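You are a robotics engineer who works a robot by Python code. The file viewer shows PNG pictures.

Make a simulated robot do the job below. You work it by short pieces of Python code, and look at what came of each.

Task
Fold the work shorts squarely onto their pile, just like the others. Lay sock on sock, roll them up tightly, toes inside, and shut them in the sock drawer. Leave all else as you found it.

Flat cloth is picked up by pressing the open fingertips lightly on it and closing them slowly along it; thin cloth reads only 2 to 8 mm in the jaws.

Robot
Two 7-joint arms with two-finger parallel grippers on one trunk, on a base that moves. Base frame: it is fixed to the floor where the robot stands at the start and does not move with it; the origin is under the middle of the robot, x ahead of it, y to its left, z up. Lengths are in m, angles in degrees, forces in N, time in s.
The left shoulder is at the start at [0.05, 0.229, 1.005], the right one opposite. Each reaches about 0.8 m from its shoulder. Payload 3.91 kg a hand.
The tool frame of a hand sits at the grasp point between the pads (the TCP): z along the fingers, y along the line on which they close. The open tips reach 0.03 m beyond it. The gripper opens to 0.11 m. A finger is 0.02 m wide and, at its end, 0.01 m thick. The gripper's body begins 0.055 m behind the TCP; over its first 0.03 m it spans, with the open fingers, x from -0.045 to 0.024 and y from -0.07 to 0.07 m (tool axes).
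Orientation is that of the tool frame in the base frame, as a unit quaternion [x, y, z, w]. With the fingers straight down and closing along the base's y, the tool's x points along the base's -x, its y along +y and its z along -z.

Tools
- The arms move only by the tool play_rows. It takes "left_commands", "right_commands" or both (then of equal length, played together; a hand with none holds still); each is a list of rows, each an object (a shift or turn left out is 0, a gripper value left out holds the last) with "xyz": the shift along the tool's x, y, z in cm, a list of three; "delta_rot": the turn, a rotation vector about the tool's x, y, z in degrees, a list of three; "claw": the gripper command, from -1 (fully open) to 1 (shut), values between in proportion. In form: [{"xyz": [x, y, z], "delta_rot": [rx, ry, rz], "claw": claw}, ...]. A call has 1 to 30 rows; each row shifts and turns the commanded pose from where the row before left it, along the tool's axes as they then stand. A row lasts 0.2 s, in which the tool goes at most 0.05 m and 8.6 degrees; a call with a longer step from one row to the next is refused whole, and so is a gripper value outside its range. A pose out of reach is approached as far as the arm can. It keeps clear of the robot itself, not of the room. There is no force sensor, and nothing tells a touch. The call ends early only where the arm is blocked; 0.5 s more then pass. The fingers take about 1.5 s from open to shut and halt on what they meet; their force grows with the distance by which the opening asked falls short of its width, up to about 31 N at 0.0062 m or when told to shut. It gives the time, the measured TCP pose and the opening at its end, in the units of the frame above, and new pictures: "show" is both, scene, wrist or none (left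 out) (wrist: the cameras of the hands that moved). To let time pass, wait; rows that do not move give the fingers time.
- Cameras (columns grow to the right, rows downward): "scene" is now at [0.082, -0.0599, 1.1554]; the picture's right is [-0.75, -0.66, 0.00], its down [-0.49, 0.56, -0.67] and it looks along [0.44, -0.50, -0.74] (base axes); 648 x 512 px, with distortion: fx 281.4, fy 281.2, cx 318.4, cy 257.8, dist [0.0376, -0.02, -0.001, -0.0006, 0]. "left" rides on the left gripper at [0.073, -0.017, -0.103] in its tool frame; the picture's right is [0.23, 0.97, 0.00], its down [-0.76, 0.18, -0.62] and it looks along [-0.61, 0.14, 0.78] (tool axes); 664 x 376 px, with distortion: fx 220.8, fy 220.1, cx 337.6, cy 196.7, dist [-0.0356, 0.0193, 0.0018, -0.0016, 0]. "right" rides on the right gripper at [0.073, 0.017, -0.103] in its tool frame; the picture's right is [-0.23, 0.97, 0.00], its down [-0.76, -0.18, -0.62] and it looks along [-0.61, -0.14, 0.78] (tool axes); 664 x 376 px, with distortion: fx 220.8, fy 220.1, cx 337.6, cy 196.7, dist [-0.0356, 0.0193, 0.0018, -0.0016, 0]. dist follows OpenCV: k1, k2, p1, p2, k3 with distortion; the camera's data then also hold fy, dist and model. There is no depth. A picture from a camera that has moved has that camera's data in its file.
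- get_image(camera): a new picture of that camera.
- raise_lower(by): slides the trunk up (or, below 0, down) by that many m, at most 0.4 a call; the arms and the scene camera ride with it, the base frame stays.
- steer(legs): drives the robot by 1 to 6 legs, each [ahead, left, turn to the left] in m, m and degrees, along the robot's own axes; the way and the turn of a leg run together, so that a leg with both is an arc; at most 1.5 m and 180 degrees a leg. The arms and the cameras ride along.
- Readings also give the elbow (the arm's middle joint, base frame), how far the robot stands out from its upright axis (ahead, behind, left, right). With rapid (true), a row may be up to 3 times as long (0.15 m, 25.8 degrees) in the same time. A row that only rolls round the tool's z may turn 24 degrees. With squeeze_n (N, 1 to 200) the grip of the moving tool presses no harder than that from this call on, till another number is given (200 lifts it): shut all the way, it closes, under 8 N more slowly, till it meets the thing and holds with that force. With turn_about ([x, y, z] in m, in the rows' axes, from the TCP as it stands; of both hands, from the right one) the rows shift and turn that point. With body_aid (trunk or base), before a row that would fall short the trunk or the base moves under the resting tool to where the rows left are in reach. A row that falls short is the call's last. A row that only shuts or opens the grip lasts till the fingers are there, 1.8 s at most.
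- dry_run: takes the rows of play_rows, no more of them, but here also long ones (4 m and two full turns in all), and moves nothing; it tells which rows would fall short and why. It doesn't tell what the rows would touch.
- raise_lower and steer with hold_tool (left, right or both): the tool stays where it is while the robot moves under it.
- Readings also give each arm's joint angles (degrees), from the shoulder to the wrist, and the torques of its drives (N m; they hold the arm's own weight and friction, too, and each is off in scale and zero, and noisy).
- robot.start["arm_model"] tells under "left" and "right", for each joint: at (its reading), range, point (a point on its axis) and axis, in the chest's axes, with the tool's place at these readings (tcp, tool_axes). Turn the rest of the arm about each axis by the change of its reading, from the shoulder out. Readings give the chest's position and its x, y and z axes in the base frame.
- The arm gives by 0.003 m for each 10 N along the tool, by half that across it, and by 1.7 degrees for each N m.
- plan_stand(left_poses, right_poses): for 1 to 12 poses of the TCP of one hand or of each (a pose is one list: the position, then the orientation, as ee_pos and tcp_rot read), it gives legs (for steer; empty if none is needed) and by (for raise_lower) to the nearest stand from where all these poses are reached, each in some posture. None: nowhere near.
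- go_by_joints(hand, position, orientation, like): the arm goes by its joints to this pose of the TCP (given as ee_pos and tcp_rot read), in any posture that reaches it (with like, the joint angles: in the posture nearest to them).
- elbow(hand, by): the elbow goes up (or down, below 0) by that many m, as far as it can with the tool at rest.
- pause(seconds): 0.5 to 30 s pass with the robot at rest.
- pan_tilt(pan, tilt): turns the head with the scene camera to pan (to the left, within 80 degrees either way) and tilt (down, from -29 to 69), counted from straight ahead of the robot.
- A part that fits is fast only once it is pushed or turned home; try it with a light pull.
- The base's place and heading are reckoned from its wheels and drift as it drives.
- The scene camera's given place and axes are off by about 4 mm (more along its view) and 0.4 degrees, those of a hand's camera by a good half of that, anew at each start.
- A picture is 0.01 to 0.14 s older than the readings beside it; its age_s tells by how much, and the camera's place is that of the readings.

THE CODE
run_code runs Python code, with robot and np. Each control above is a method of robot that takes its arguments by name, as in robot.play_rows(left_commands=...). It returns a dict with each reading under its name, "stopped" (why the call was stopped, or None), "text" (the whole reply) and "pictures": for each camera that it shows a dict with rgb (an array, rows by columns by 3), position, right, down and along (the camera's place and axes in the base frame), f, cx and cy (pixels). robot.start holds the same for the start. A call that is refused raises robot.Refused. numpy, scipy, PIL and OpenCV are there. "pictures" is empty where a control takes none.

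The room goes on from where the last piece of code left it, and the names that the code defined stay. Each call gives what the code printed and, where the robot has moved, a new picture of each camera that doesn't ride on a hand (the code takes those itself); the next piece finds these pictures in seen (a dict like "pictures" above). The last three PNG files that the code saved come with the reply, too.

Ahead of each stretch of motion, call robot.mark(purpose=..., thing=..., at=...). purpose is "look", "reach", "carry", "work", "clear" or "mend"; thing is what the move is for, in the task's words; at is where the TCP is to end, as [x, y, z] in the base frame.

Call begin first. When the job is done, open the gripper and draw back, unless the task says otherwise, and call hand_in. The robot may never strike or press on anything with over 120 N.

Request:
begin()

```text
The code runs in /workdir/runs/start0.
clock: 0.0
left_ee_pos: [0.4786, -0.0492, 0.9429]
left_tcp_rot: [-0.002, 1.0, 0.003, -0.001]
left_width: 0.11
left_joint angles: [89.1, -2.8, -62.5, 68.1, 78.1, -115.4, 68.3]
left_joint torques: [18.67, -1.39, 5.11, 2.41, -0.17, 0.13, -0.32]
left_elbow: [0.3591, 0.1961, 1.0101]
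right_ee_pos: [0.3501, -0.3633, 0.8611]
right_tcp_rot: [-0.002, 1.0, -0.002, 0.003]
right_width: 0.11
right_joint angles: [39.7, 75.7, -24.4, 122.0, -91.3, 109.4, -140.8]
right_joint torques: [7.29, 7.54, 5.29, 0.4, 0.03, 0.04, 0.17]
right_elbow: [0.118, -0.5271, 0.951]
trunk travel left (down, up): [-0.225, 0.278]
robot x, y, heading: [0.0033, -0.0024, 0.1]
stands out: [0.52, 0.3, 0.3, 0.6]
chest position: [0.0, 0.0001, 1.005]
chest axes: [[1.0, 0.0, 0.0], [0.0, 1.0, 0.0], [0.0, 0.0, 1.0]]
head pan, tilt: [-48.6, 47.8]
at 0 s; pictures: scene
```

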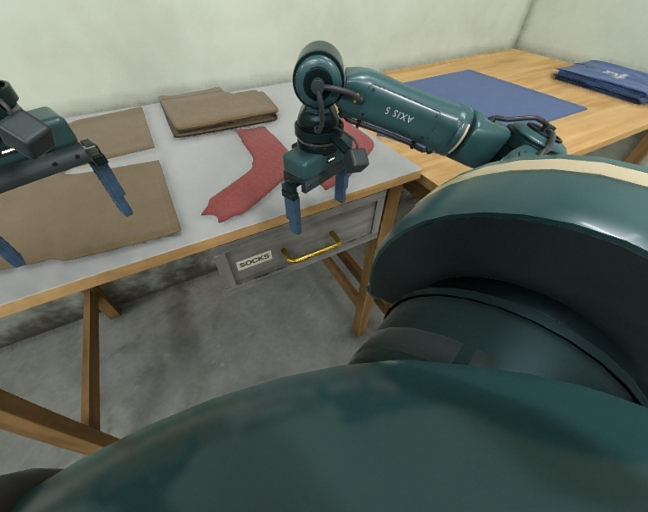

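```python
from PIL import Image
print(robot.start.keys())
print(robot.start['text'] if 'text' in robot.start else '')
print(robot.start['arm_model'])
def save(p,name,scale=1):
    im=Image.fromarray(p['rgb'])
    if scale!=1: im=im.resize((int(im.width*scale),int(im.height*scale)),Image.LANCZOS)
    im.save(name)
P={}
for c in ['scene','left','right']:
    r=robot.get_image(camera=c)
    P[c]=r['pictures'][c]
    print({k:v for k,v in P[c].items() if k!='rgb'})
    save(P[c],c+'.png',2)
```

```text
dict_keys(['stopped', 'text', 'clock', 'left_ee_pos', 'left_tcp_rot', 'left_width', 'left_joint angles', 'left_joint torques', 'left_elbow', 'right_ee_pos', 'right_tcp_rot', 'right_width', 'right_joint angles', 'right_joint torques', 'right_elbow', 'trunk travel left (down, up)', 'robot x, y, heading', 'stands out', 'chest position', 'chest axes', 'head pan, tilt', 'pictures', 'arm_model'])
clock: 0.0
left_ee_pos: [0.4786, -0.0492, 0.9429]
left_tcp_rot: [-0.002, 1.0, 0.003, -0.001]
left_width: 0.11
left_joint angles: [89.1, -2.8, -62.5, 68.1, 78.1, -115.4, 68.3]
left_joint torques: [18.67, -1.39, 5.11, 2.41, -0.17, 0.13, -0.32]
left_elbow: [0.3591, 0.1961, 1.0101]
right_ee_pos: [0.3501, -0.3633, 0.8611]
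right_tcp_rot: [-0.002, 1.0, -0.002, 0.003]
right_width: 0.11
right_joint angles: [39.7, 75.7, -24.4, 122.0, -91.3, 109.4, -140.8]
right_joint torques: [7.29, 7.54, 5.29, 0.4, 0.03, 0.04, 0.17]
right_elbow: [0.118, -0.5271, 0.951]
trunk travel left (down, up): [-0.225, 0.278]
robot x, y, heading: [0.0033, -0.0024, 0.1]
stands out: [0.52, 0.3, 0.3, 0.6]
chest position: [0.0, 0.0001, 1.005]
chest axes: [[1.0, 0.0, 0.0], [0.0, 1.0, 0.0], [0.0, 0.0, 1.0]]
head pan, tilt: [-48.6, 47.8]
{'left': {'at': [89.13, -2.81, -62.49, 68.12, 78.14, -115.4, 68.3], 'range': [[-66.0, 170.0], [-23.0, 147.0], [-147.0, 147.0], [2.0, 144.0], [-164.0, 164.0], [-115.0, 115.0], [-172.0, 172.0]], 'point': [[0.05, 0.1646, 0.0], [0.05, 0.229, 0.0], [0.1429, 0.2244, -0.0014], [0.3589, 0.1961, 0.0045], [0.4102, 0.1211, 0.0415], [0.4792, -0.0503, 0.1278], [0.479, -0.05, 0.0728]], 'axis': [[0.0, -1.0, 0.0], [0.0152, 0.0, 0.9999], [-0.9987, 0.049, 0.0152], [-0.0361, -0.4613, -0.8865], [-0.3384, 0.8403, -0.4235], [-0.9277, -0.3734, 0.0003], [0.0026, -0.0056, 1.0]], 'slides': [False, False, False, False, False, False, False], 'tcp': [0.4787, -0.0492, -0.0622], 'tool_axes': [[-1.0, -0.0039, 0.0025], [-0.0039, 1.0, 0.0056], [-0.0026, 0.0056, -1.0]]}, 'right': {'at': [39.74, 75.65, -24.38, 121.97, -91.34, 109.39, -140.75], 'range': [[-66.0, 170.0], [-23.0, 147.0], [-147.0, 147.0], [2.0, 144.0], [-164.0, 164.0], [-115.0, 115.0], [-172.0, 172.0]], 'point': [[0.05, -0.1646, 0.0], [0.05, -0.229, 0.0], [0.0647, -0.3191, -0.0177], [0.1182, -0.5273, -0.0536], [0.2009, -0.4851, -0.0218], [0.3492, -0.3627, 0.0463], [0.3495, -0.3629, -0.0087]], 'axis': [[0.0, -1.0, 0.0], [-0.769, 0.0, -0.6393], [0.1584, -0.9688, -0.1906], [-0.2467, -0.2257, 0.9424], [0.7271, 0.5998, 0.334], [-0.6347, 0.7727, -0.0059], [0.0053, -0.0032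, -1.0]], 'slides': [False, False, False, False, False, False, False], 'tcp': [0.3502, -0.3633, -0.1437], 'tool_axes': [[-1.0, -0.0026, -0.0053], [-0.0026, 1.0, -0.0032], [0.0053, -0.0032, -1.0]]}}
{'position': array([ 0.082 , -0.0599,  1.1554]), 'right': array([-0.7507, -0.6607,  0.    ]), 'down': array([-0.4896,  0.5563, -0.6715]), 'along': array([ 0.4436, -0.5041, -0.741 ]), 'f': 281.4, 'cx': 318.4, 'cy': 257.8, 'fy': 281.2, 'dist': array([ 0.0376, -0.02  , -0.001 , -0.0006,  0.    ]), 'model': 'radial', 'age_s': 0.075}
{'position': array([ 0.4057, -0.0667,  1.0456]), 'right': array([-0.2303,  0.9731,  0.005 ]), 'down': array([0.763 , 0.1774, 0.6215]), 'along': array([ 0.6039,  0.147 , -0.7834]), 'f': 220.8, 'cx': 337.6, 'cy': 196.7, 'fy': 220.1, 'dist': array([-0.0356,  0.0193,  0.0018, -0.0016,  0.    ]), 'model': 'radial', 'age_s': 0.091}
{'position': array([ 0.2784, -0.3464,  0.9643]), 'right': array([ 0.2254,  0.9742, -0.0032]), 'down': array([ 0.759 , -0.1735,  0.6276]), 'along': array([ 0.6109, -0.1439, -0.7785]), 'f': 220.8, 'cx': 337.6, 'cy': 196.7, 'fy': 220.1, 'dist': array([-0.0356,  0.0193,  0.0018, -0.0016,  0.    ]), 'model': 'radial', 'age_s': 0.104}
at 0 s; pictures: scene.png, left.png, right.png
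```

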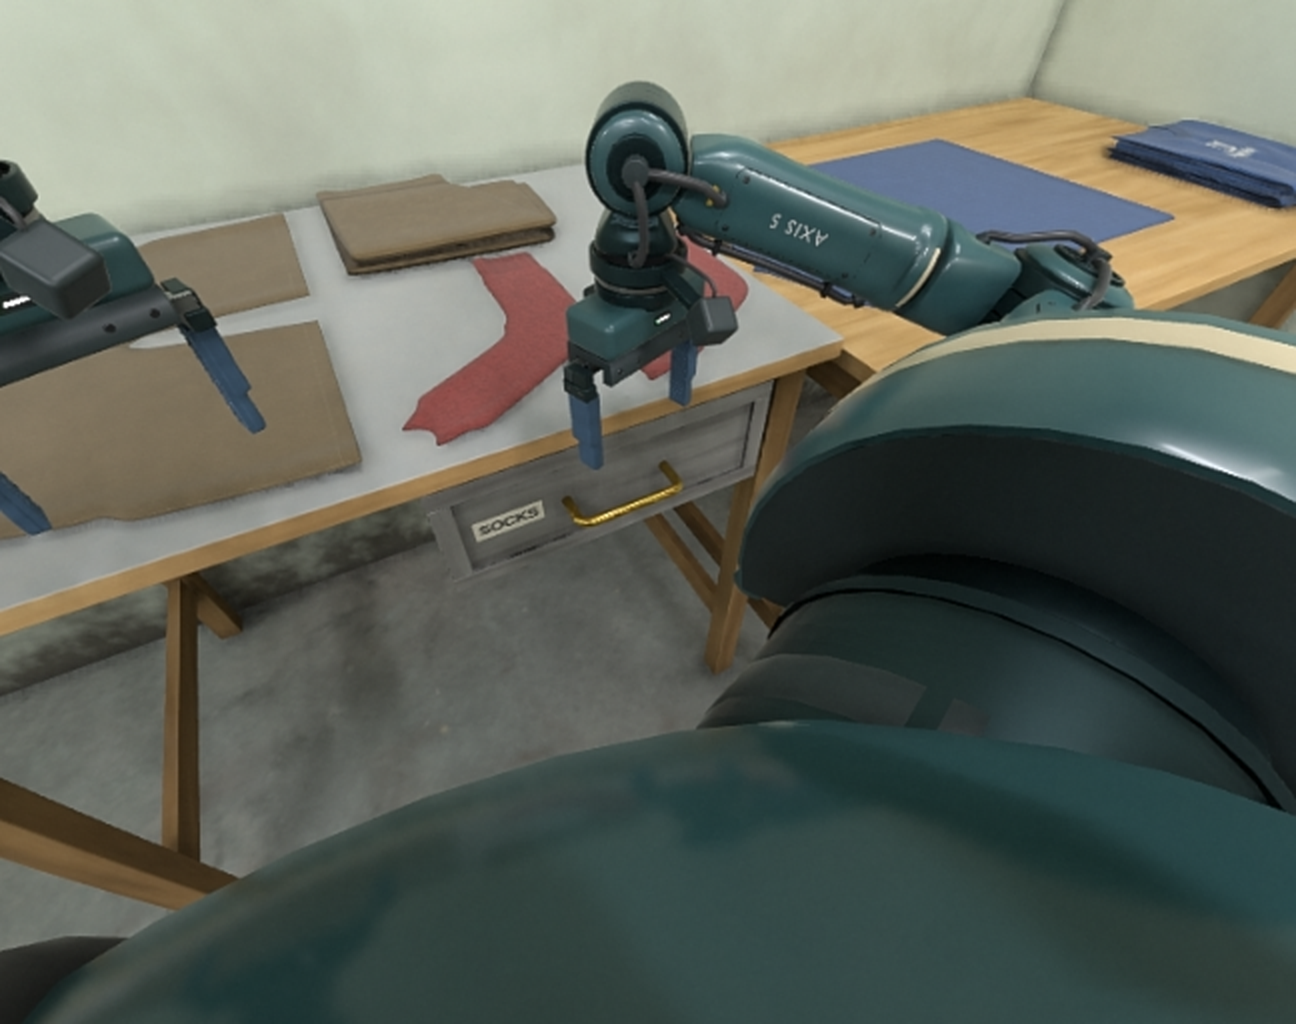

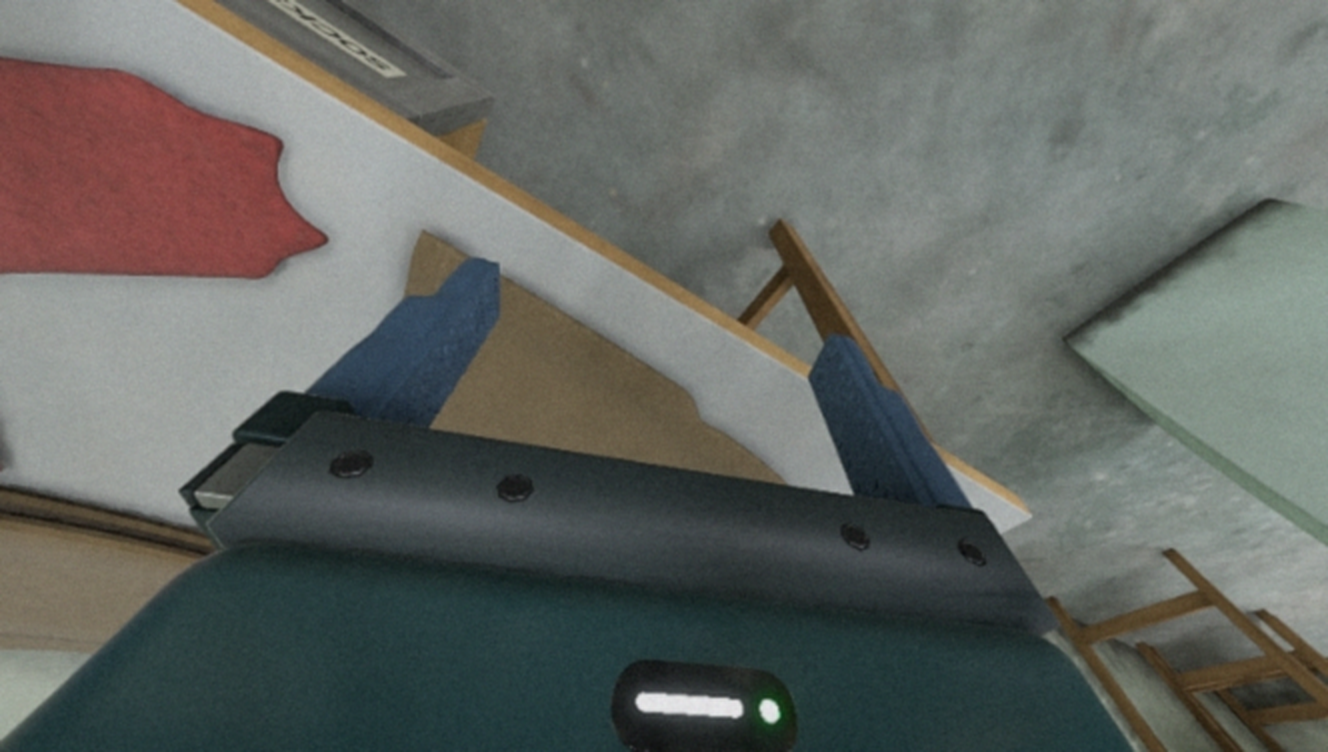

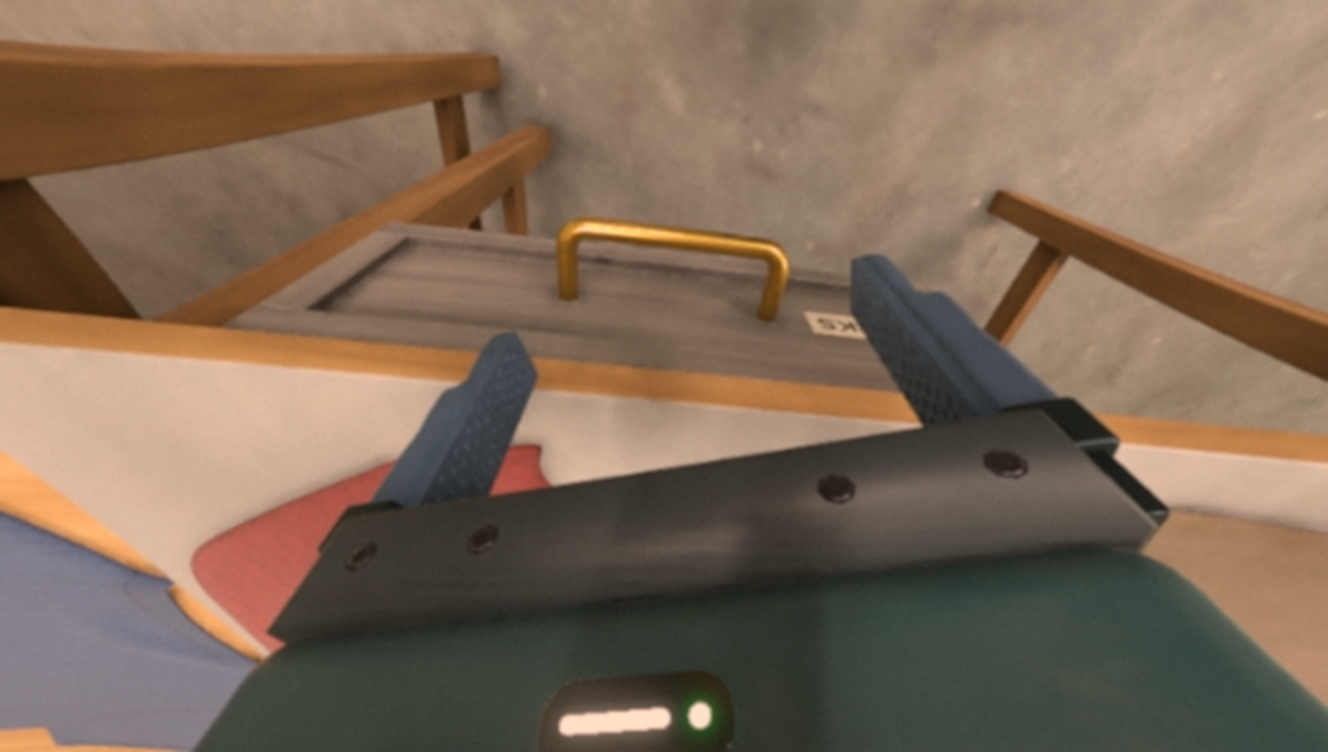

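```python
import cv2
from scipy.spatial.transform import Rotation as R
def Kof(p): return np.array([[p['f'],0,p['cx']],[0,p.get('fy',p['f']),p['cy']],[0,0,1.]])
def Rof(p):
    M=np.array([p['right'],p['down'],p['along']],float).T
    u,s,vt=np.linalg.svd(M); return u@vt
def ray(p,uv):
    n=cv2.undistortPointsIter(np.array(uv,float).reshape(-1,1,2),Kof(p),np.array(p['dist'],float),None,None,(3,50,1e-9)).reshape(-1,2)
    d=np.c_[n,np.ones(len(n))]@Rof(p).T
    return d/np.linalg.norm(d,axis=1,keepdims=True)
def onz(p,uv,z):
    d=ray(p,uv); o=np.array(p['position'])
    return o+d*((z-o[2])/d[:,2])[:,None]
def proj(p,X):
    X=np.array(X,float).reshape(-1,3)
    c=(X-np.array(p['position']))@Rof(p)
    uv,_=cv2.projectPoints(c,np.zeros(3),np.zeros(3),Kof(p),np.array(p['dist'],float))
    return uv.reshape(-1,2)
def tri(obs):
    A=np.zeros((3,3));b=np.zeros(3);L=[]
    for p,uv in obs:
        d=ray(p,uv)[0];o=np.array(p['position']);M=np.eye(3)-np.outer(d,d);A+=M;b+=M@o;L.append((M,o))
    X=np.linalg.solve(A,b)
    return X,[np.linalg.norm(M@(X-o)) for M,o in L]
np.set_printoptions(precision=4,suppress=True,linewidth=150)
h=lambda a,b:(a/2-.25,b/2-.25)
print(tri([(P['scene'],h(360,463)),(P['left'],h(424,231))]))
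print(tri([(P['scene'],h(402,428)),(P['left'],h(328,240))]))
print(tri([(P['scene'],h(439,445)),(P['left'],h(281,141))]))
print(tri([(P['scene'],h(657,380)),(P['right'],h(540,446))]))
print('handle',tri([(P['scene'],h(566,500)),(P['right'],h(767,315))]))
print(tri([(P['scene'],h(664,465)),(P['right'],h(568,295))]))
print(tri([(P['scene'],h(582,521)),(P['right'],h(778,254))]))
print(tri([(P['scene'],h(679,487)),(P['right'],h(572,230))]))
```

```text
(array([ 0.5063, -0.1748,  0.8185]), [np.float64(0.0010162567255678028), np.float64(0.0010162567255678151)])
(array([ 0.5245, -0.2271,  0.815 ]), [np.float64(0.0017749467281178667), np.float64(0.0017749467281179554)])
(array([ 0.4796, -0.2363,  0.8145]), [np.float64(0.0012618079278086786), np.float64(0.001261807927808817)])
(array([ 0.3852, -0.4286,  0.8364]), [np.float64(0.0059883587564717134), np.float64(0.005988358756471882)])
handle (array([ 0.4175, -0.3226,  0.7212]), [np.float64(0.002523417790134385), np.float64(0.0025234177901343256)])
(array([ 0.3813, -0.4423,  0.7105]), [np.float64(0.0033149631466604513), np.float64(0.00331496314666051)])
(array([ 0.3815, -0.3123,  0.7213]), [np.float64(0.0011019331593500954), np.float64(0.001101933159350258)])
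(array([ 0.3444, -0.4249,  0.7108]), [np.float64(0.0025476216085121737), np.float64(0.0025476216085122297)])
at 0 s; pictures: none, as the robot has not moved
```

```python
robot.mark(purpose="look",thing="work shorts",at=[0.4786,-0.0492,0.9429])
r=robot.pan_tilt(pan=-12,tilt=38)
S1=r['pictures']['scene']; save(S1,'s1.png',2)
print({k:v for k,v in S1.items() if k!='rgb'})
```

```text
{'position': array([ 0.1146, -0.0183,  1.1696]), 'right': array([-0.2102, -0.9776,  0.    ]), 'down': array([-0.6035,  0.1298, -0.7867]), 'along': array([ 0.7691, -0.1654, -0.6173]), 'f': 281.4, 'cx': 318.4, 'cy': 257.8, 'fy': 281.2, 'dist': array([ 0.0376, -0.02  , -0.001 , -0.0006,  0.    ]), 'model': 'radial', 'age_s': 0.069}
at 1 s; pictures: scene, s1.png
```

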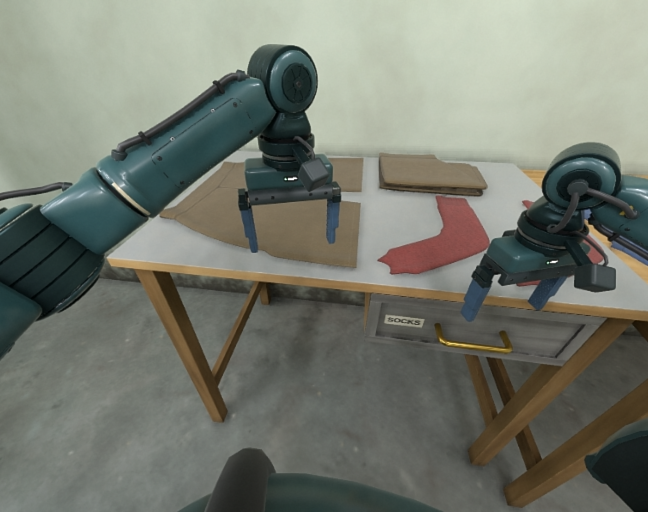

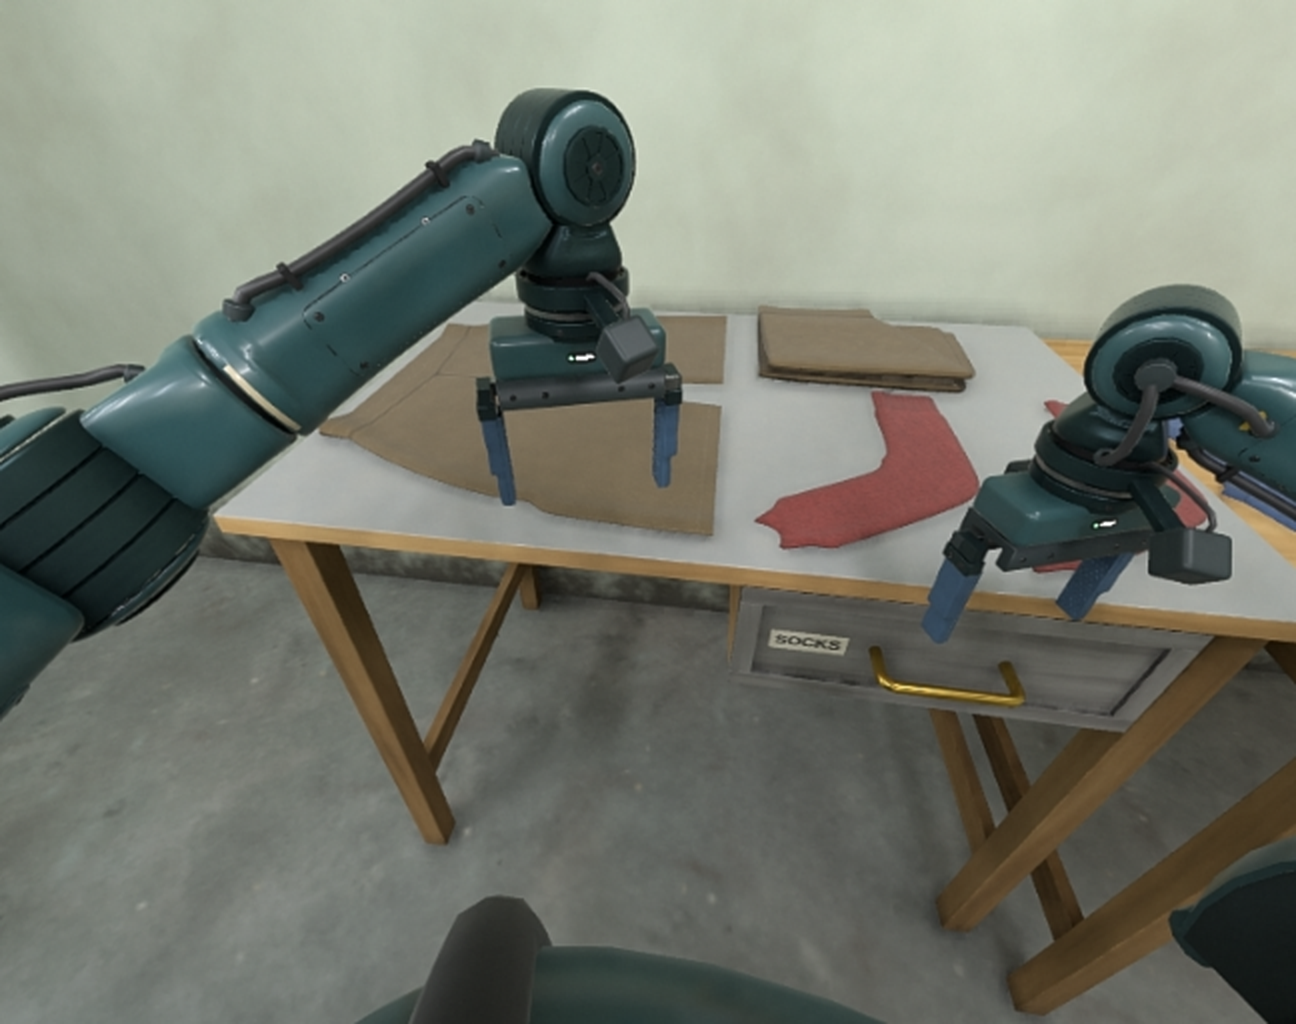

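```python
from PIL import ImageDraw
ZT=0.812
print('front edge',onz(S1,[h(217,516),h(700,567),h(1290,623)],ZT))
print('back',onz(S1,[h(478,302),h(1025,326)],ZT))
print('s0',onz(P['scene'],[h(0,611),h(400,484),h(843,341)],ZT))
print('L',onz(P['left'],[h(177,3),h(800,378),h(1031,515)],ZT))
print('R',onz(P['right'],[h(0,341),h(600,394),h(1320,461)],ZT))
print(tri([(S1,h(217,516)),(P['left'],h(1031,515))]))
print(tri([(S1,h(713,533)),(P['left'],h(424,231)),(P['scene'],h(360,463))]))
print(tri([(S1,h(754,519)),(P['left'],h(328,240)),(P['scene'],h(402,428))]))
def top(p,z,x0,x1,y0,y1,res=0.001,ang=0,grid=0.05,org=(0,0)):
    # picture up = +x' , left = +y' ; frame turned by ang about org
    xs=np.arange(x1,x0,-res); ys=np.arange(y1,y0,-res)
    Xg,Yg=np.meshgrid(xs,ys,indexing='ij')
    c,s=np.cos(np.radians(ang)),np.sin(np.radians(ang))
    W=np.stack([org[0]+c*Xg-s*Yg,org[1]+s*Xg+c*Yg,np.full_like(Xg,z)],-1).reshape(-1,3)
    C=(W-np.array(p['position']))@Rof(p)
    x=C[:,0]/C[:,2];y=C[:,1]/C[:,2];r2=x*x+y*y;k1,k2,p1,p2,k3=p['dist']
    f=1+k1*r2+k2*r2*r2
    u=p['f']*(x*f+2*p1*x*y+p2*(r2+2*x*x))+p['cx']; v=p['fy']*(y*f+p1*(r2+2*y*y)+2*p2*x*y)+p['cy']
    bad=(C[:,2]<0.01)|(r2>3.6);u[bad]=-10;v[bad]=-10
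    im=cv2.remap(p['rgb'],u.reshape(Xg.shape).astype('f4'),v.reshape(Xg.shape).astype('f4'),cv2.INTER_CUBIC)
    im=Image.fromarray(im)
    if grid:
        d=ImageDraw.Draw(im,'RGBA')
        for gx in np.arange(np.ceil(x0/grid)*grid,x1,grid):
            r_=(x1-gx)/res; d.line([(0,r_),(im.width,r_)],fill=(0,0,255,50)); d.text((2,r_),f'{gx:.2f}',fill=(255,255,0,255))
        for gy in np.arange(np.ceil(y0/grid)*grid,y1,grid):
            c_=(y1-gy)/res; d.line([(c_,0),(c_,im.height)],fill=(0,0,255,50)); d.text((c_+1,2),f'{gy:.2f}',fill=(255,255,0,255))
    return im
```

```text
front edge [[ 0.6493  0.3021  0.812 ]
 [ 0.4736 -0.1547  0.812 ]
 [ 0.3079 -0.6071  0.812 ]]
back [[ 1.2926  0.0486  0.812 ]
 [ 0.946  -0.8954  0.812 ]]
s0 [[ 0.5639  0.0706  0.812 ]
 [ 0.4657 -0.1863  0.812 ]
 [ 0.2894 -0.649   0.812 ]]
L [[ 0.4382 -0.2582  0.812 ]
 [ 0.5541  0.054   0.812 ]
 [ 0.6476  0.3166  0.812 ]]
R [[ 0.311  -0.6292  0.812 ]
 [ 0.3905 -0.4073  0.812 ]
 [ 0.5099 -0.0719  0.812 ]]
(array([0.6313, 0.2913, 0.8258]), [np.float64(0.001523137581648968), np.float64(0.0015231375816490548)])
(array([ 0.5056, -0.1752,  0.8206]), [np.float64(0.00256606271753611), np.float64(0.002267054775844236), np.float64(0.0007844395564118657)])
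(array([ 0.5242, -0.2267,  0.8161]), [np.float64(0.0009100282872559131), np.float64(0.0020728210131466134), np.float64(0.0015984167275878464)])
at 1 s; pictures: none, as the robot has not moved
```

```python
ZT=0.816; ANG=-20.2
top(S1,ZT,0.42,1.25,-0.6,0.56,ang=ANG).save('t1.png')
top(P['scene'],ZT,0.42,1.25,-0.6,0.56,ang=ANG).save('t0.png')
def crop(p,box,sc,name):
    Image.fromarray(p['rgb']).crop(box).resize((int((box[2]-box[0])*sc),int((box[3]-box[1])*sc)),Image.BICUBIC).save(name)
crop(P['scene'],(140,75,300,150),8,'c.png')
```

```text
at 1 s; pictures: t1.png, t0.png, c.png
```

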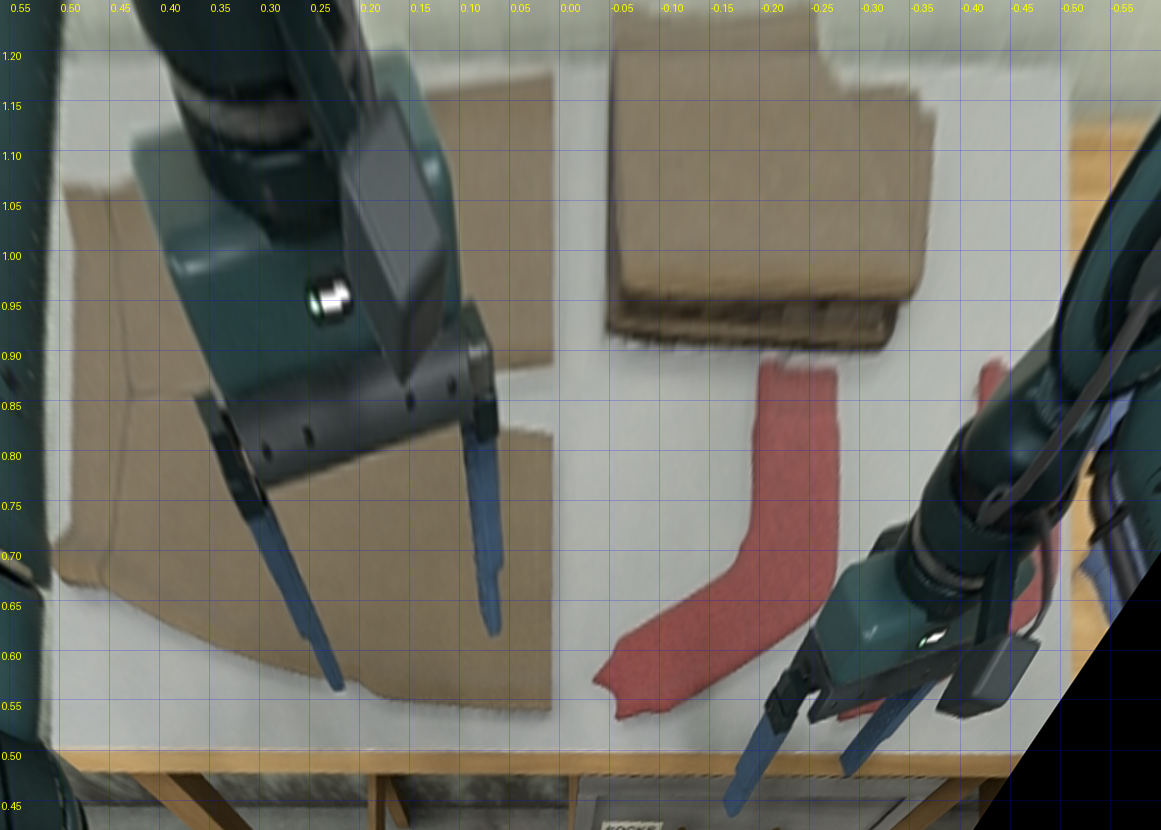

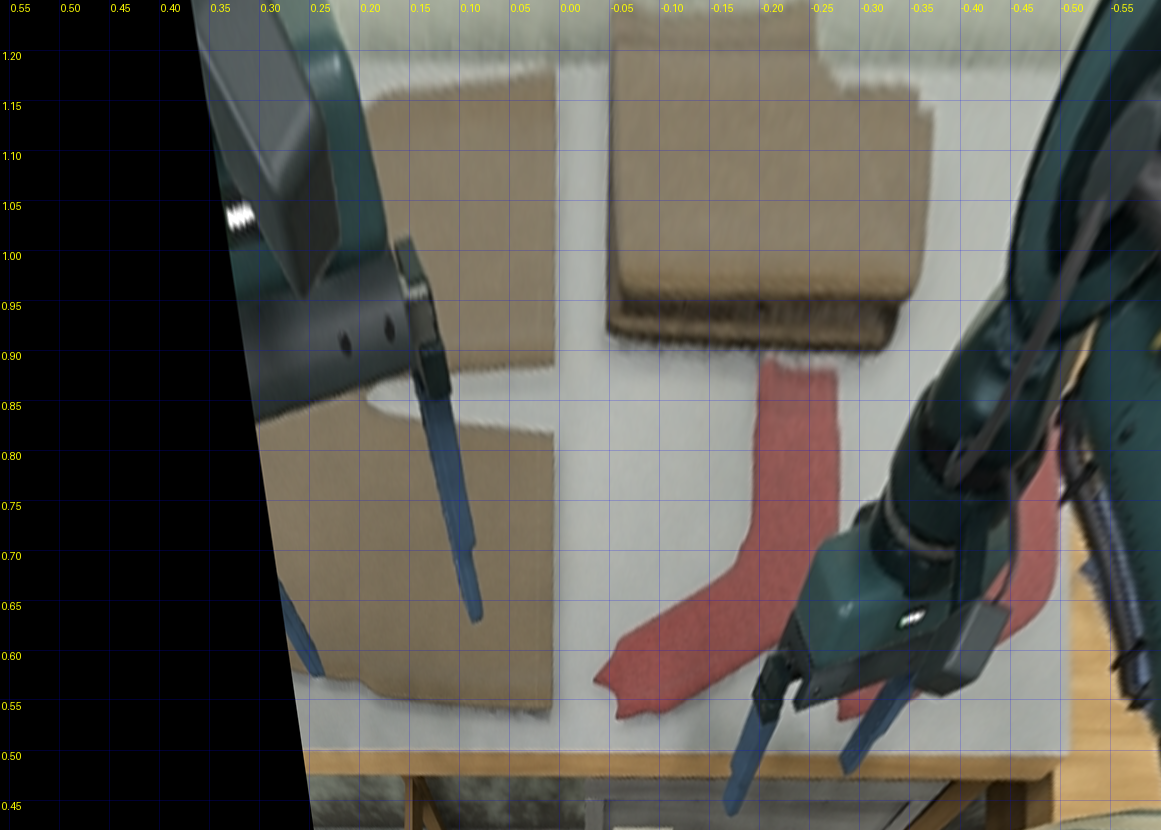

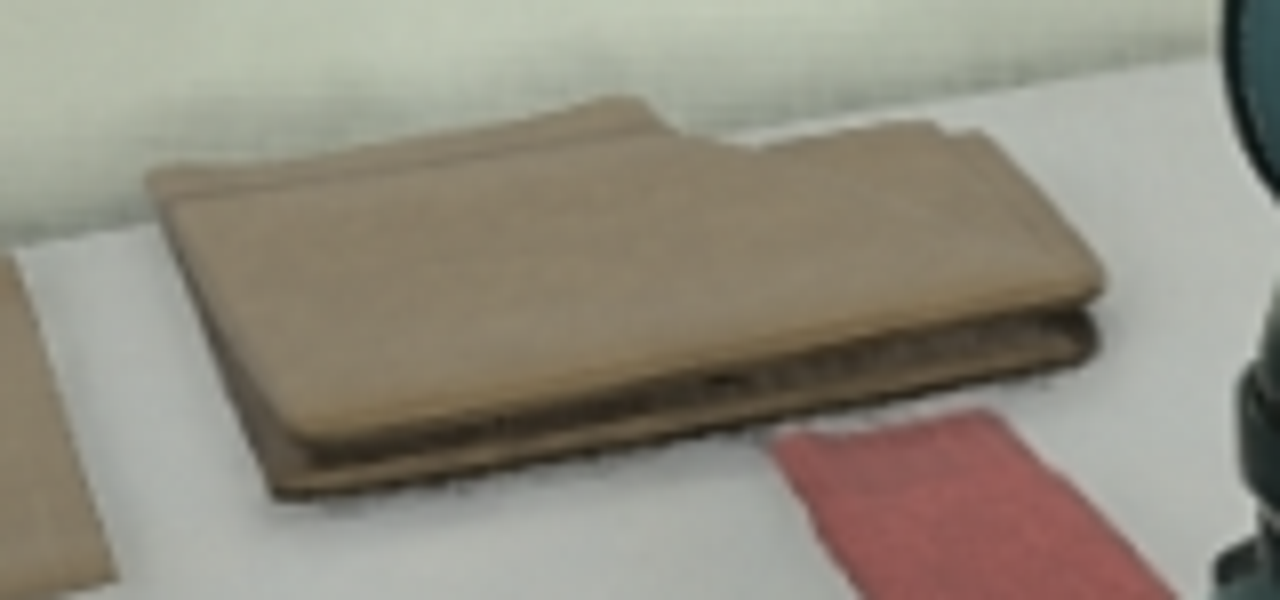

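```python
Rt=R.from_euler('z',ANG,degrees=True)
def T2B(p): return Rt.apply(np.array(p,float))
def B2T(p): return Rt.inv().apply(np.array(p,float))
DOWN=R.from_quat([0,1,0,0])
def ori(yaw=0,tilt=0,roll=0,spin=0):
    # table axes: tool down, spun about its own axis, tilted so that it points ahead (+u) by tilt, to the left by roll, then yawed
    return Rt*R.from_euler('z',yaw,degrees=True)*R.from_euler('y',-tilt,degrees=True)*R.from_euler('x',roll,degrees=True)*R.from_euler('z',spin,degrees=True)*DOWN
def pose(p,o): return list(T2B(p))+list(o.as_quat())
def ps(L=None,Rr=None):
    kw={}
    if L: kw['left_poses']=L
    if Rr: kw['right_poses']=Rr
    r=robot.plan_stand(**kw); return r
for tilt in (0,25,45):
    r=ps([pose([1.03,0.46,0.845],ori(tilt=tilt))],[pose([1.14,0.03,0.845],ori(tilt=tilt))])
    print(tilt,r['text'] if 'text' in r else r)
    r=ps(None,[pose([1.14,0.03,0.845],ori(tilt=tilt))])
    print(tilt,r['text'] if 'text' in r else r)
print(r.keys())
```

```text
0 legs: None
by: None
0 legs: None
by: None
25 legs: None
by: None
25 legs: [[0.3, -0.075, 0.0], [0.0, 0.0, 60.0]]
by: -0.1
45 legs: None
by: None
45 legs: [[0.3, -0.075, 0.0], [0.0, 0.0, 60.0]]
by: -0.1
dict_keys(['stopped', 'text', 'legs', 'by', 'pictures'])
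at 1 s; pictures: scene
```

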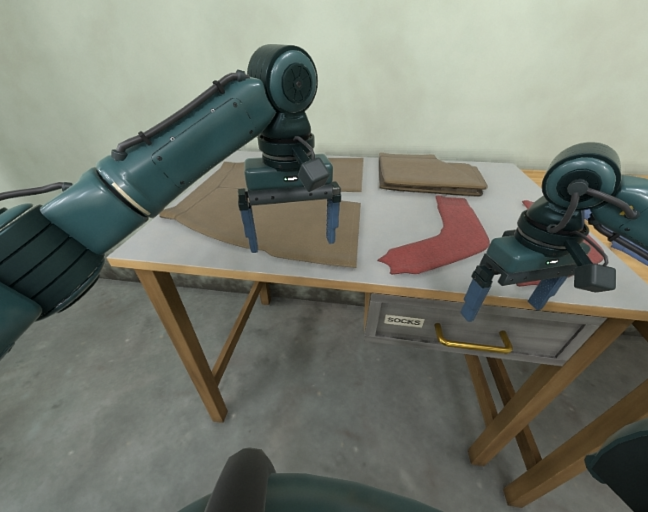

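```python
from scipy.optimize import least_squares
AM=robot.start['arm_model']
def fk(side,q,full=False):
    m=AM[side]; Rm=np.eye(3); t=np.zeros(3); pts=[]
    for i in range(7):
        a=np.array(m['axis'][i]);a=a/np.linalg.norm(a); p=np.array(m['point'][i])
        pts.append(Rm@p+t)
        th=np.radians(q[i]-m['at'][i]); Kx=np.array([[0,-a[2],a[1]],[a[2],0,-a[0]],[-a[1],a[0],0]])
        Ri=np.eye(3)+np.sin(th)*Kx+(1-np.cos(th))*Kx@Kx
        t=Rm@(p-Ri@p)+t; Rm=Rm@Ri
    out=(Rm@np.array(m['tcp'])+t, Rm@np.array(m['tool_axes']).T)
    return out+(pts,) if full else out
for s in AM:
    m=AM[s];p=np.array(m['point']);print(np.linalg.norm(p[3]-p[1]),np.linalg.norm(p[5]-p[3]),np.linalg.norm(m['tcp']-p[5]))
    print(max(np.linalg.norm(fk(s,[0,0,0,e,0,0,0],True)[2][5]-p[1]) for e in range(2,40)), np.linalg.norm(fk(s,[0,0,0,144,0,0,0],True)[2][5]-p[1]))
for u in (0.85,0.9,0.95,1.0,1.03,1.06,1.09):
  for tilt in (0,40):
    r=ps([pose([u,0.40,0.845],ori(tilt=tilt))],[pose([u,0.03,0.845],ori(tilt=tilt))])
    L=r['legs']
    print(u,tilt,L,r['by'], B2T([L[0][0],L[0][1],0]) if L else '')
```

```text
0.31067969035648274 0.30064587141685484 0.19000384206641718
0.6113233167203459 0.2267641070180581
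0.3106559028893544 0.30072274606354604 0.1900035789136615
0.6113748222176059 0.22675339252708054
0.85 0 [[0.375, 0.075, 0.0], [0.0, 0.0, -15.0]] 0.0 [0.326  0.1999 0.    ]
0.85 40 [[0.3, -0.075, 0.0]] -0.1 [0.3074 0.0332 0.    ]
0.9 0 [[0.375, 0.075, 0.0], [0.0, 0.0, -15.0]] 0.0 [0.326  0.1999 0.    ]
0.9 40 [[0.375, 0.075, 0.0]] 0.0 [0.326  0.1999 0.    ]
0.95 0 None None 
0.95 40 [[0.375, 0.075, 0.0], [0.0, 0.0, -15.0]] 0.0 [0.326  0.1999 0.    ]
1.0 0 None None 
1.0 40 [[0.375, 0.075, 0.0], [0.0, 0.0, -15.0]] 0.0 [0.326  0.1999 0.    ]
1.03 0 None None 
1.03 40 [[0.375, 0.075, 0.0], [0.0, 0.0, -15.0]] 0.0 [0.326  0.1999 0.    ]
1.06 0 None None 
1.06 40 None None 
1.09 0 None None 
1.09 40 None None
at 1 s; pictures: scene
```

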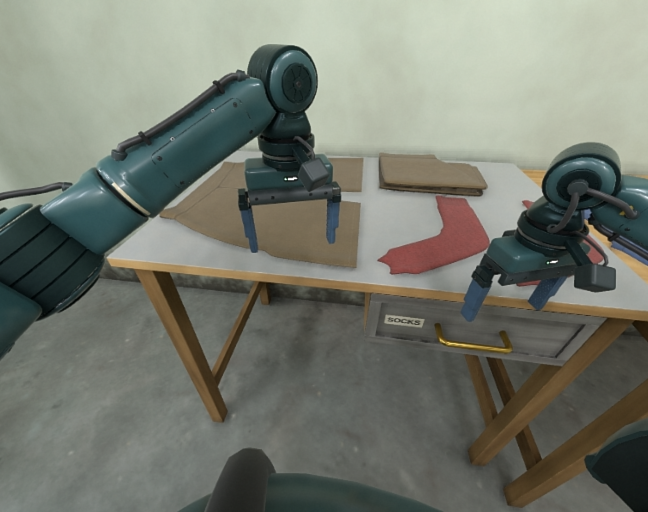

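```python
print('cab',B2T(onz(P['left'],[h(1065,340),h(1270,199),h(1328,208)],0)))
print('leg FL',B2T(onz(S1,[h(425,841),h(447,845),h(455,822)],0)), B2T(onz(P['left'],[h(783,220)],0)))
print('leg FR',B2T(onz(S1,[h(945,928),h(970,932)],0)))
print('leg 2',B2T(onz(S1,[h(1015,1008),h(1040,1012)],0)))
print('leg BL',B2T(onz(S1,[h(523,607),h(540,609)],0)))
print('wall',B2T(onz(S1,[h(600,597),h(720,610),h(250,562)],0)))
print('chair',B2T(onz(P['left'],[h(1168,550),h(1050,598)],0)))
crop(S1,(150,140,500,290),3.6,'c.png')
crop(S1,(370,140,500,210),9,'c2.png')
crop(P['left'],(0,20,260,160),5,'c3.png')
```

```text
cab [[ 0.3257  1.3493  0.    ]
 [-0.1125  1.346   0.    ]
 [-0.166   1.4712  0.    ]]
leg FL [[0.528  0.4934 0.    ]
 [0.5269 0.4487 0.    ]
 [0.5689 0.4502 0.    ]] [[0.5246 0.4628 0.    ]]
leg FR [[ 0.5215 -0.4569  0.    ]
 [ 0.5214 -0.4978  0.    ]]
leg 2 [[ 0.424  -0.5372  0.    ]
 [ 0.4239 -0.5747  0.    ]]
leg BL [[1.1384 0.4891 0.    ]
 [1.1377 0.4402 0.    ]]
wall [[ 1.2056  0.2842  0.    ]
 [ 1.2038 -0.0548  0.    ]
 [ 1.2032  1.3537  0.    ]]
chair [[0.6375 2.7956 0.    ]
 [1.1483 2.8031 0.    ]]
at 1 s; pictures: c.png, c2.png, c3.png
```

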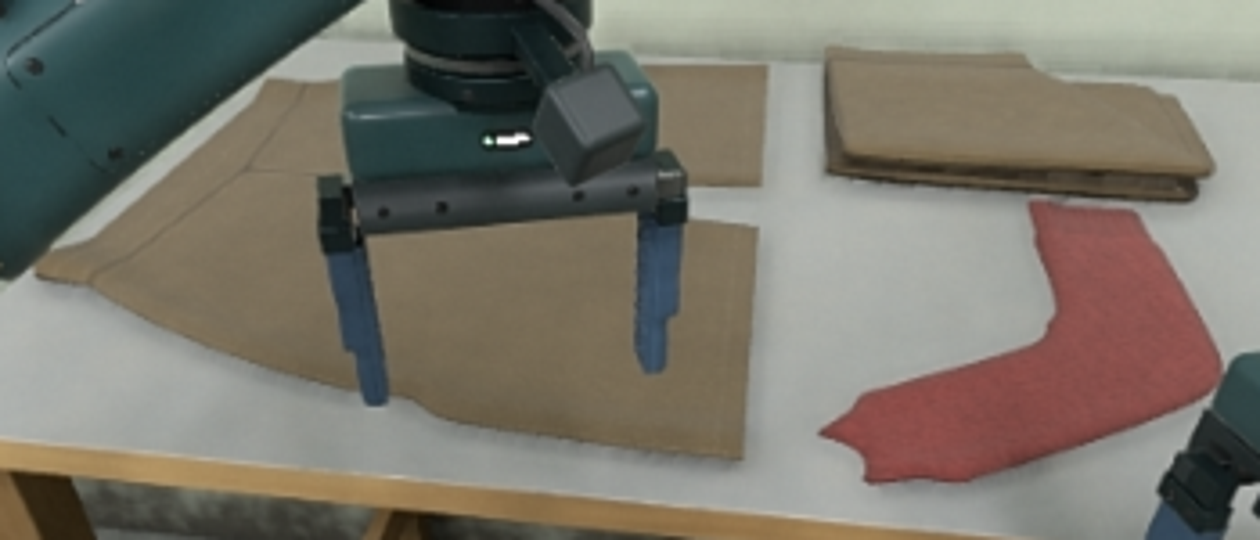

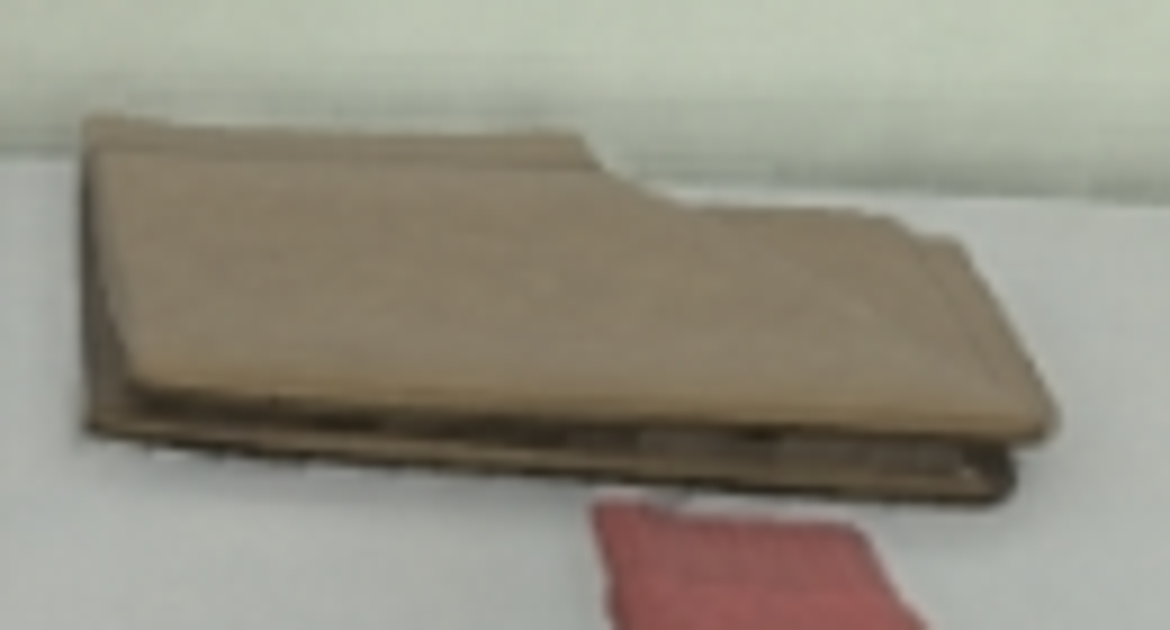

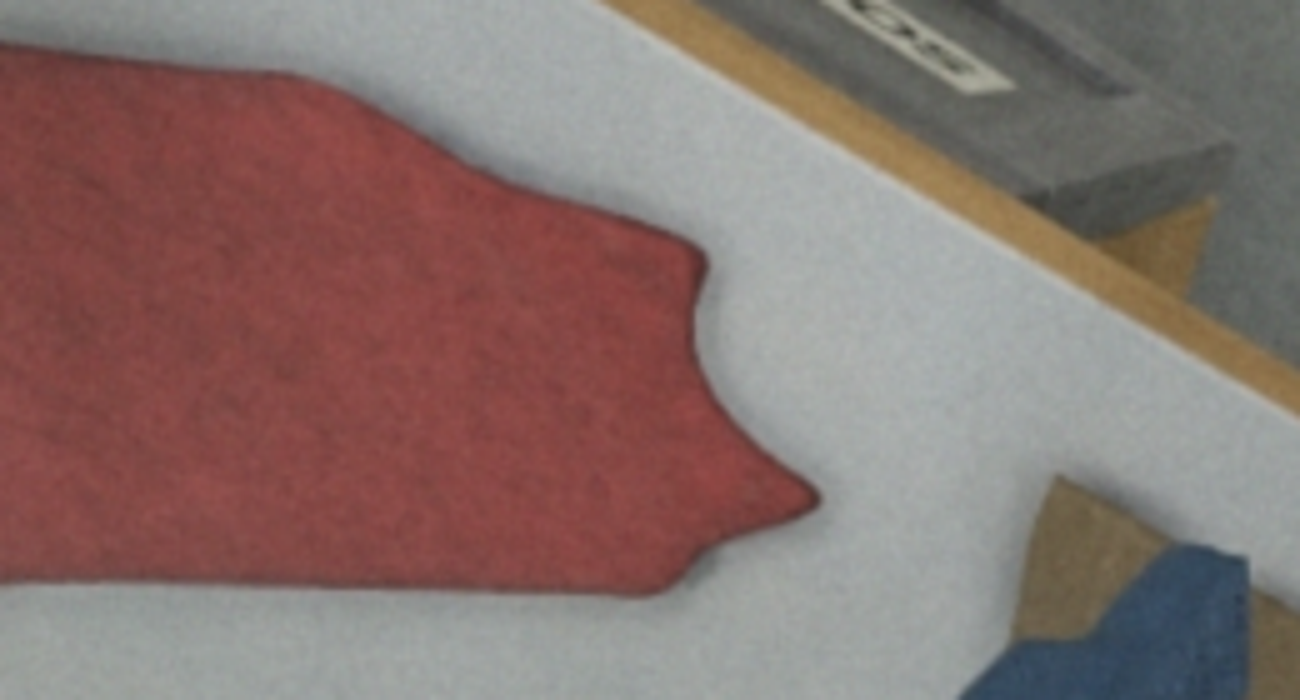

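```python
import time
def chest(st):  # stand = (u,v,heading in table axes,z)
    return T2B([st[0],st[1],st[3]]), (Rt*R.from_euler('z',st[2],degrees=True))
def ik(side,st,p,o,q0=None,n=12,seed=0,allsol=False):
    c,Rc=chest(st); pl=Rc.inv().apply(T2B(p)-c); Rl=(Rc.inv()*o).as_matrix()
    rg=np.array(AM[side]['range'],float); lo,hi=rg[:,0]+1,rg[:,1]-1; mid=(lo+hi)/2
    rs=np.random.RandomState(seed); sols=[]
    for k in range(n if q0 is None else 1):
        q=np.clip(q0,lo+.1,hi-.1) if q0 is not None else rs.uniform(lo,hi)
        ref=q.copy() if q0 is not None else mid
        def f(q):
            a,b=fk(side,q)
            return np.r_[(a-pl)*1000,R.from_matrix(b@Rl.T).as_rotvec()*300,(q-ref)*0.004,2*((q-mid)/(hi-mid))**8]
        s=least_squares(f,q,bounds=(lo,hi),max_nfev=60)
        e=np.linalg.norm(s.fun[:6]); pts=fk(side,s.x,True)[2]
        sols.append((e,s.x,B2T(c+Rc.apply(pts[3]))))
    if allsol: return sols
    return min(sols,key=lambda x:x[0])
qL=np.array(robot.start['left_joint angles']); qR=np.array(robot.start['right_joint angles'])
def track(side,q,seq):
    for st,p,o in seq:
        e,q,el=ik(side,st,p,o,q0=q); print(side,np.round(p,2),'err %.1f'%e,np.round(q),np.round(el,2))
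    return q
A=(0.08,0.22,-10,1.13); Bs=(0.32,0.2,10,1.13)
for sp in (90,-90):
    print('spin',sp)
    track('left',qL,[(A,[0.55,0.3,0.95],ori(spin=20+(sp-20)/2)),(A,[0.69,0.465,0.845],ori(spin=sp)),(A,[0.46,0.465,1.0],ori(spin=sp)),(Bs,[0.68,0.465,1.0],ori(spin=sp)),(Bs,[0.76,0.465,0.86],ori(spin=sp,tilt=-30))])
    track('right',qR,[(A,[0.45,-0.1,0.95],ori(spin=20+(sp-20)/2)),(A,[0.56,0.035,0.845],ori(spin=sp)),(A,[0.34,0.035,1.0],ori(spin=sp)),(Bs,[0.7,0.035,1.05],ori(spin=sp)),(Bs,[0.86,0.035,0.86],ori(spin=sp,tilt=-30))])
```

```text
spin 90
left [0.55 0.3  0.95] err 0.0 [ 100.   41. -101.  105.   96.  -84.  128.] [0.44 0.58 1.17]
left [0.69 0.46 0.84] err 0.0 [ 84.  46. -98.  67.  91. -77. 122.] [0.43 0.6  1.1 ]
left [0.46 0.46 1.  ] err 0.0 [ 121.   77. -111.  129.  101.  -93.  151.] [0.3  0.72 1.17]
left [0.68 0.46 1.  ] err 0.0 [ 116.   50. -110.  116.  105.  -84.  142.] [0.48 0.69 1.22]
left [0.76 0.46 0.86] err 0.0 [  92.   22. -116.   65.  117.  -95.  117.] [0.6  0.59 1.13]
right [ 0.45 -0.1   0.95] err 63.7 [ 107.   54. -109.  122.  -90.   82. -171.] [ 0.24 -0.28  1.18]
right [0.56 0.04 0.84] err 113.6 [ 115.    9. -146.  108. -103.   34. -171.] [ 0.37 -0.1   1.24]
right [0.34 0.04 1.  ] err 38.9 [  77.   34.  -61.  140.  -81.  114. -171.] [ 0.32 -0.22  1.08]
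right [0.7  0.04 1.05] err 58.6 [  85.   51.  -59.  132.  -75.  114. -171.] [ 0.65 -0.21  1.12]
right [0.86 0.04 0.86] err 211.2 [  63.   38.  -61.  101.  -87.  114. -171.] [ 0.67 -0.15  1.02]
spin -90
left [0.55 0.3  0.95] err 0.0 [  99.   41. -100.  105.   96.  -84.   38.] [0.44 0.58 1.17]
left [0.69 0.46 0.84] err 0.0 [ 84.  46. -97.  67.  90. -77. -58.] [0.43 0.6  1.1 ]
left [0.46 0.46 1.  ] err 0.0 [ 119.   77. -108.  129.  101.  -94.  -29.] [0.3  0.72 1.17]
left [0.68 0.46 1.  ] err 0.0 [ 113.   51. -106.  116.  104.  -85.  -37.] [0.48 0.69 1.21]
left [0.76 0.46 0.86] err 0.0 [  92.   22. -116.   65.  117.  -95.  -63.] [0.6  0.59 1.13]
right [ 0.45 -0.1   0.95] err 0.0 [  97.   58.  -97.  113.  -87.   88. -101.] [ 0.22 -0.29  1.15]
right [0.56 0.04 0.84] err 0.0 [ 84.  25. -99.  83. -94.  78. -41.] [ 0.35 -0.17  1.1 ]
right [0.34 0.04 1.  ] err 0.0 [ 115.   45. -101.  137.  -73.   82.  -11.] [ 0.26 -0.25  1.23]
right [0.7  0.04 1.05] err 0.0 [ 128.   59. -110.  125.  -67.   90.  -17.] [ 0.59 -0.25  1.23]
right [0.86 0.04 0.86] err 0.0 [  91.   30. -116.   56.  -59.   95.  -59.] [ 0.71 -0.1   1.12]
at 1 s; pictures: none, as the robot has not moved
```

```python
ST={}
def upd(r):
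    for k in r:
        if k not in('pictures','text'): ST[k]=r[k]
    return r
upd(robot.start)
def show():
    x,y,hd=ST['robot x, y, heading']
    print('clock',ST['clock'],'stopped',ST.get('stopped'),'stand',B2T([x,y,0])[:2],round(hd-ANG,1),'chest z',ST['chest position'][2])
    for s in('left','right'):
        o=R.from_quat(ST[s+'_tcp_rot'])
        print(s,B2T(ST[s+'_ee_pos']),'z',np.round(B2T(o.apply([0,0,1])),2),'y',np.round(B2T(o.apply([0,1,0])),2),'w',ST[s+'_width'],'q',ST[s+'_joint angles'],'el',np.round(B2T(ST[s+'_elbow']),2))
def leg_to(u,v,hd,frm=None):
    x,y,h0=frm if frm is not None else ST['robot x, y, heading']
    g=T2B([u,v,0]); d=R.from_euler('z',-h0,degrees=True).apply(g-np.array([x,y,0]))[:2]
    th=np.radians(hd+ANG-h0)
    if abs(th)>1e-4:
        V=np.array([[np.sin(th),-(1-np.cos(th))],[1-np.cos(th),np.sin(th)]])/th; d=np.linalg.solve(V,d)
    return [float(d[0]),float(d[1]),float(np.degrees(th))]
robot.mark(purpose="reach",thing="work shorts",at=list(T2B([0.56,0.035,0.85])))
upd(robot.raise_lower(by=0.13)); show()
lg=leg_to(0.08,0.22,-10); print(lg)
r=upd(robot.steer(legs=[lg])); show()
r=upd(robot.pan_tilt(pan=10,tilt=45))
S2=r['pictures']['scene']; save(S2,'s2.png',2)
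top(S2,ZT,0.42,1.25,-0.6,0.56,ang=ANG).save('t2.png')
```

```text
clock 3.6 stopped None stand [ 0.0039 -0.0011] 20.3 chest z 1.1341
left [0.4665 0.1191 1.0717] z [-0.  0. -1.] y [-0.35  0.94  0.01] w 0.11 q [89.2, -2.7, -62.8, 68.2, 78.4, -115.2, 68.4] el [0.27 0.31 1.14]
right [ 0.4539 -0.2202  0.991 ] z [ 0.01 -0.   -1.  ] y [-0.35  0.94 -0.  ] w 0.11 q [40.0, 75.8, -24.5, 122.0, -91.2, 109.4, -140.7] el [ 0.29 -0.45  1.08]
[0.09673835018793017, 0.21589863596252107, -30.299999999999997]
clock 6.2 stopped None stand [0.0756 0.218 ] -9.7 chest z 1.1343
left [0.5382 0.0892 1.0725] z [-0.    0.01 -1.  ] y [0.17 0.99 0.01] w 0.11 q [89.3, -2.7, -62.7, 68.1, 78.4, -115.2, 68.3] el [0.46 0.35 1.14]
right [ 0.358  -0.1982  0.9916] z [ 0. -0. -1.] y [ 0.17  0.99 -0.  ] w 0.11 q [40.0, 75.7, -24.5, 122.0, -91.2, 109.5, -140.7] el [ 0.1  -0.32  1.08]
at 7 s; pictures: scene, s2.png, t2.png
```

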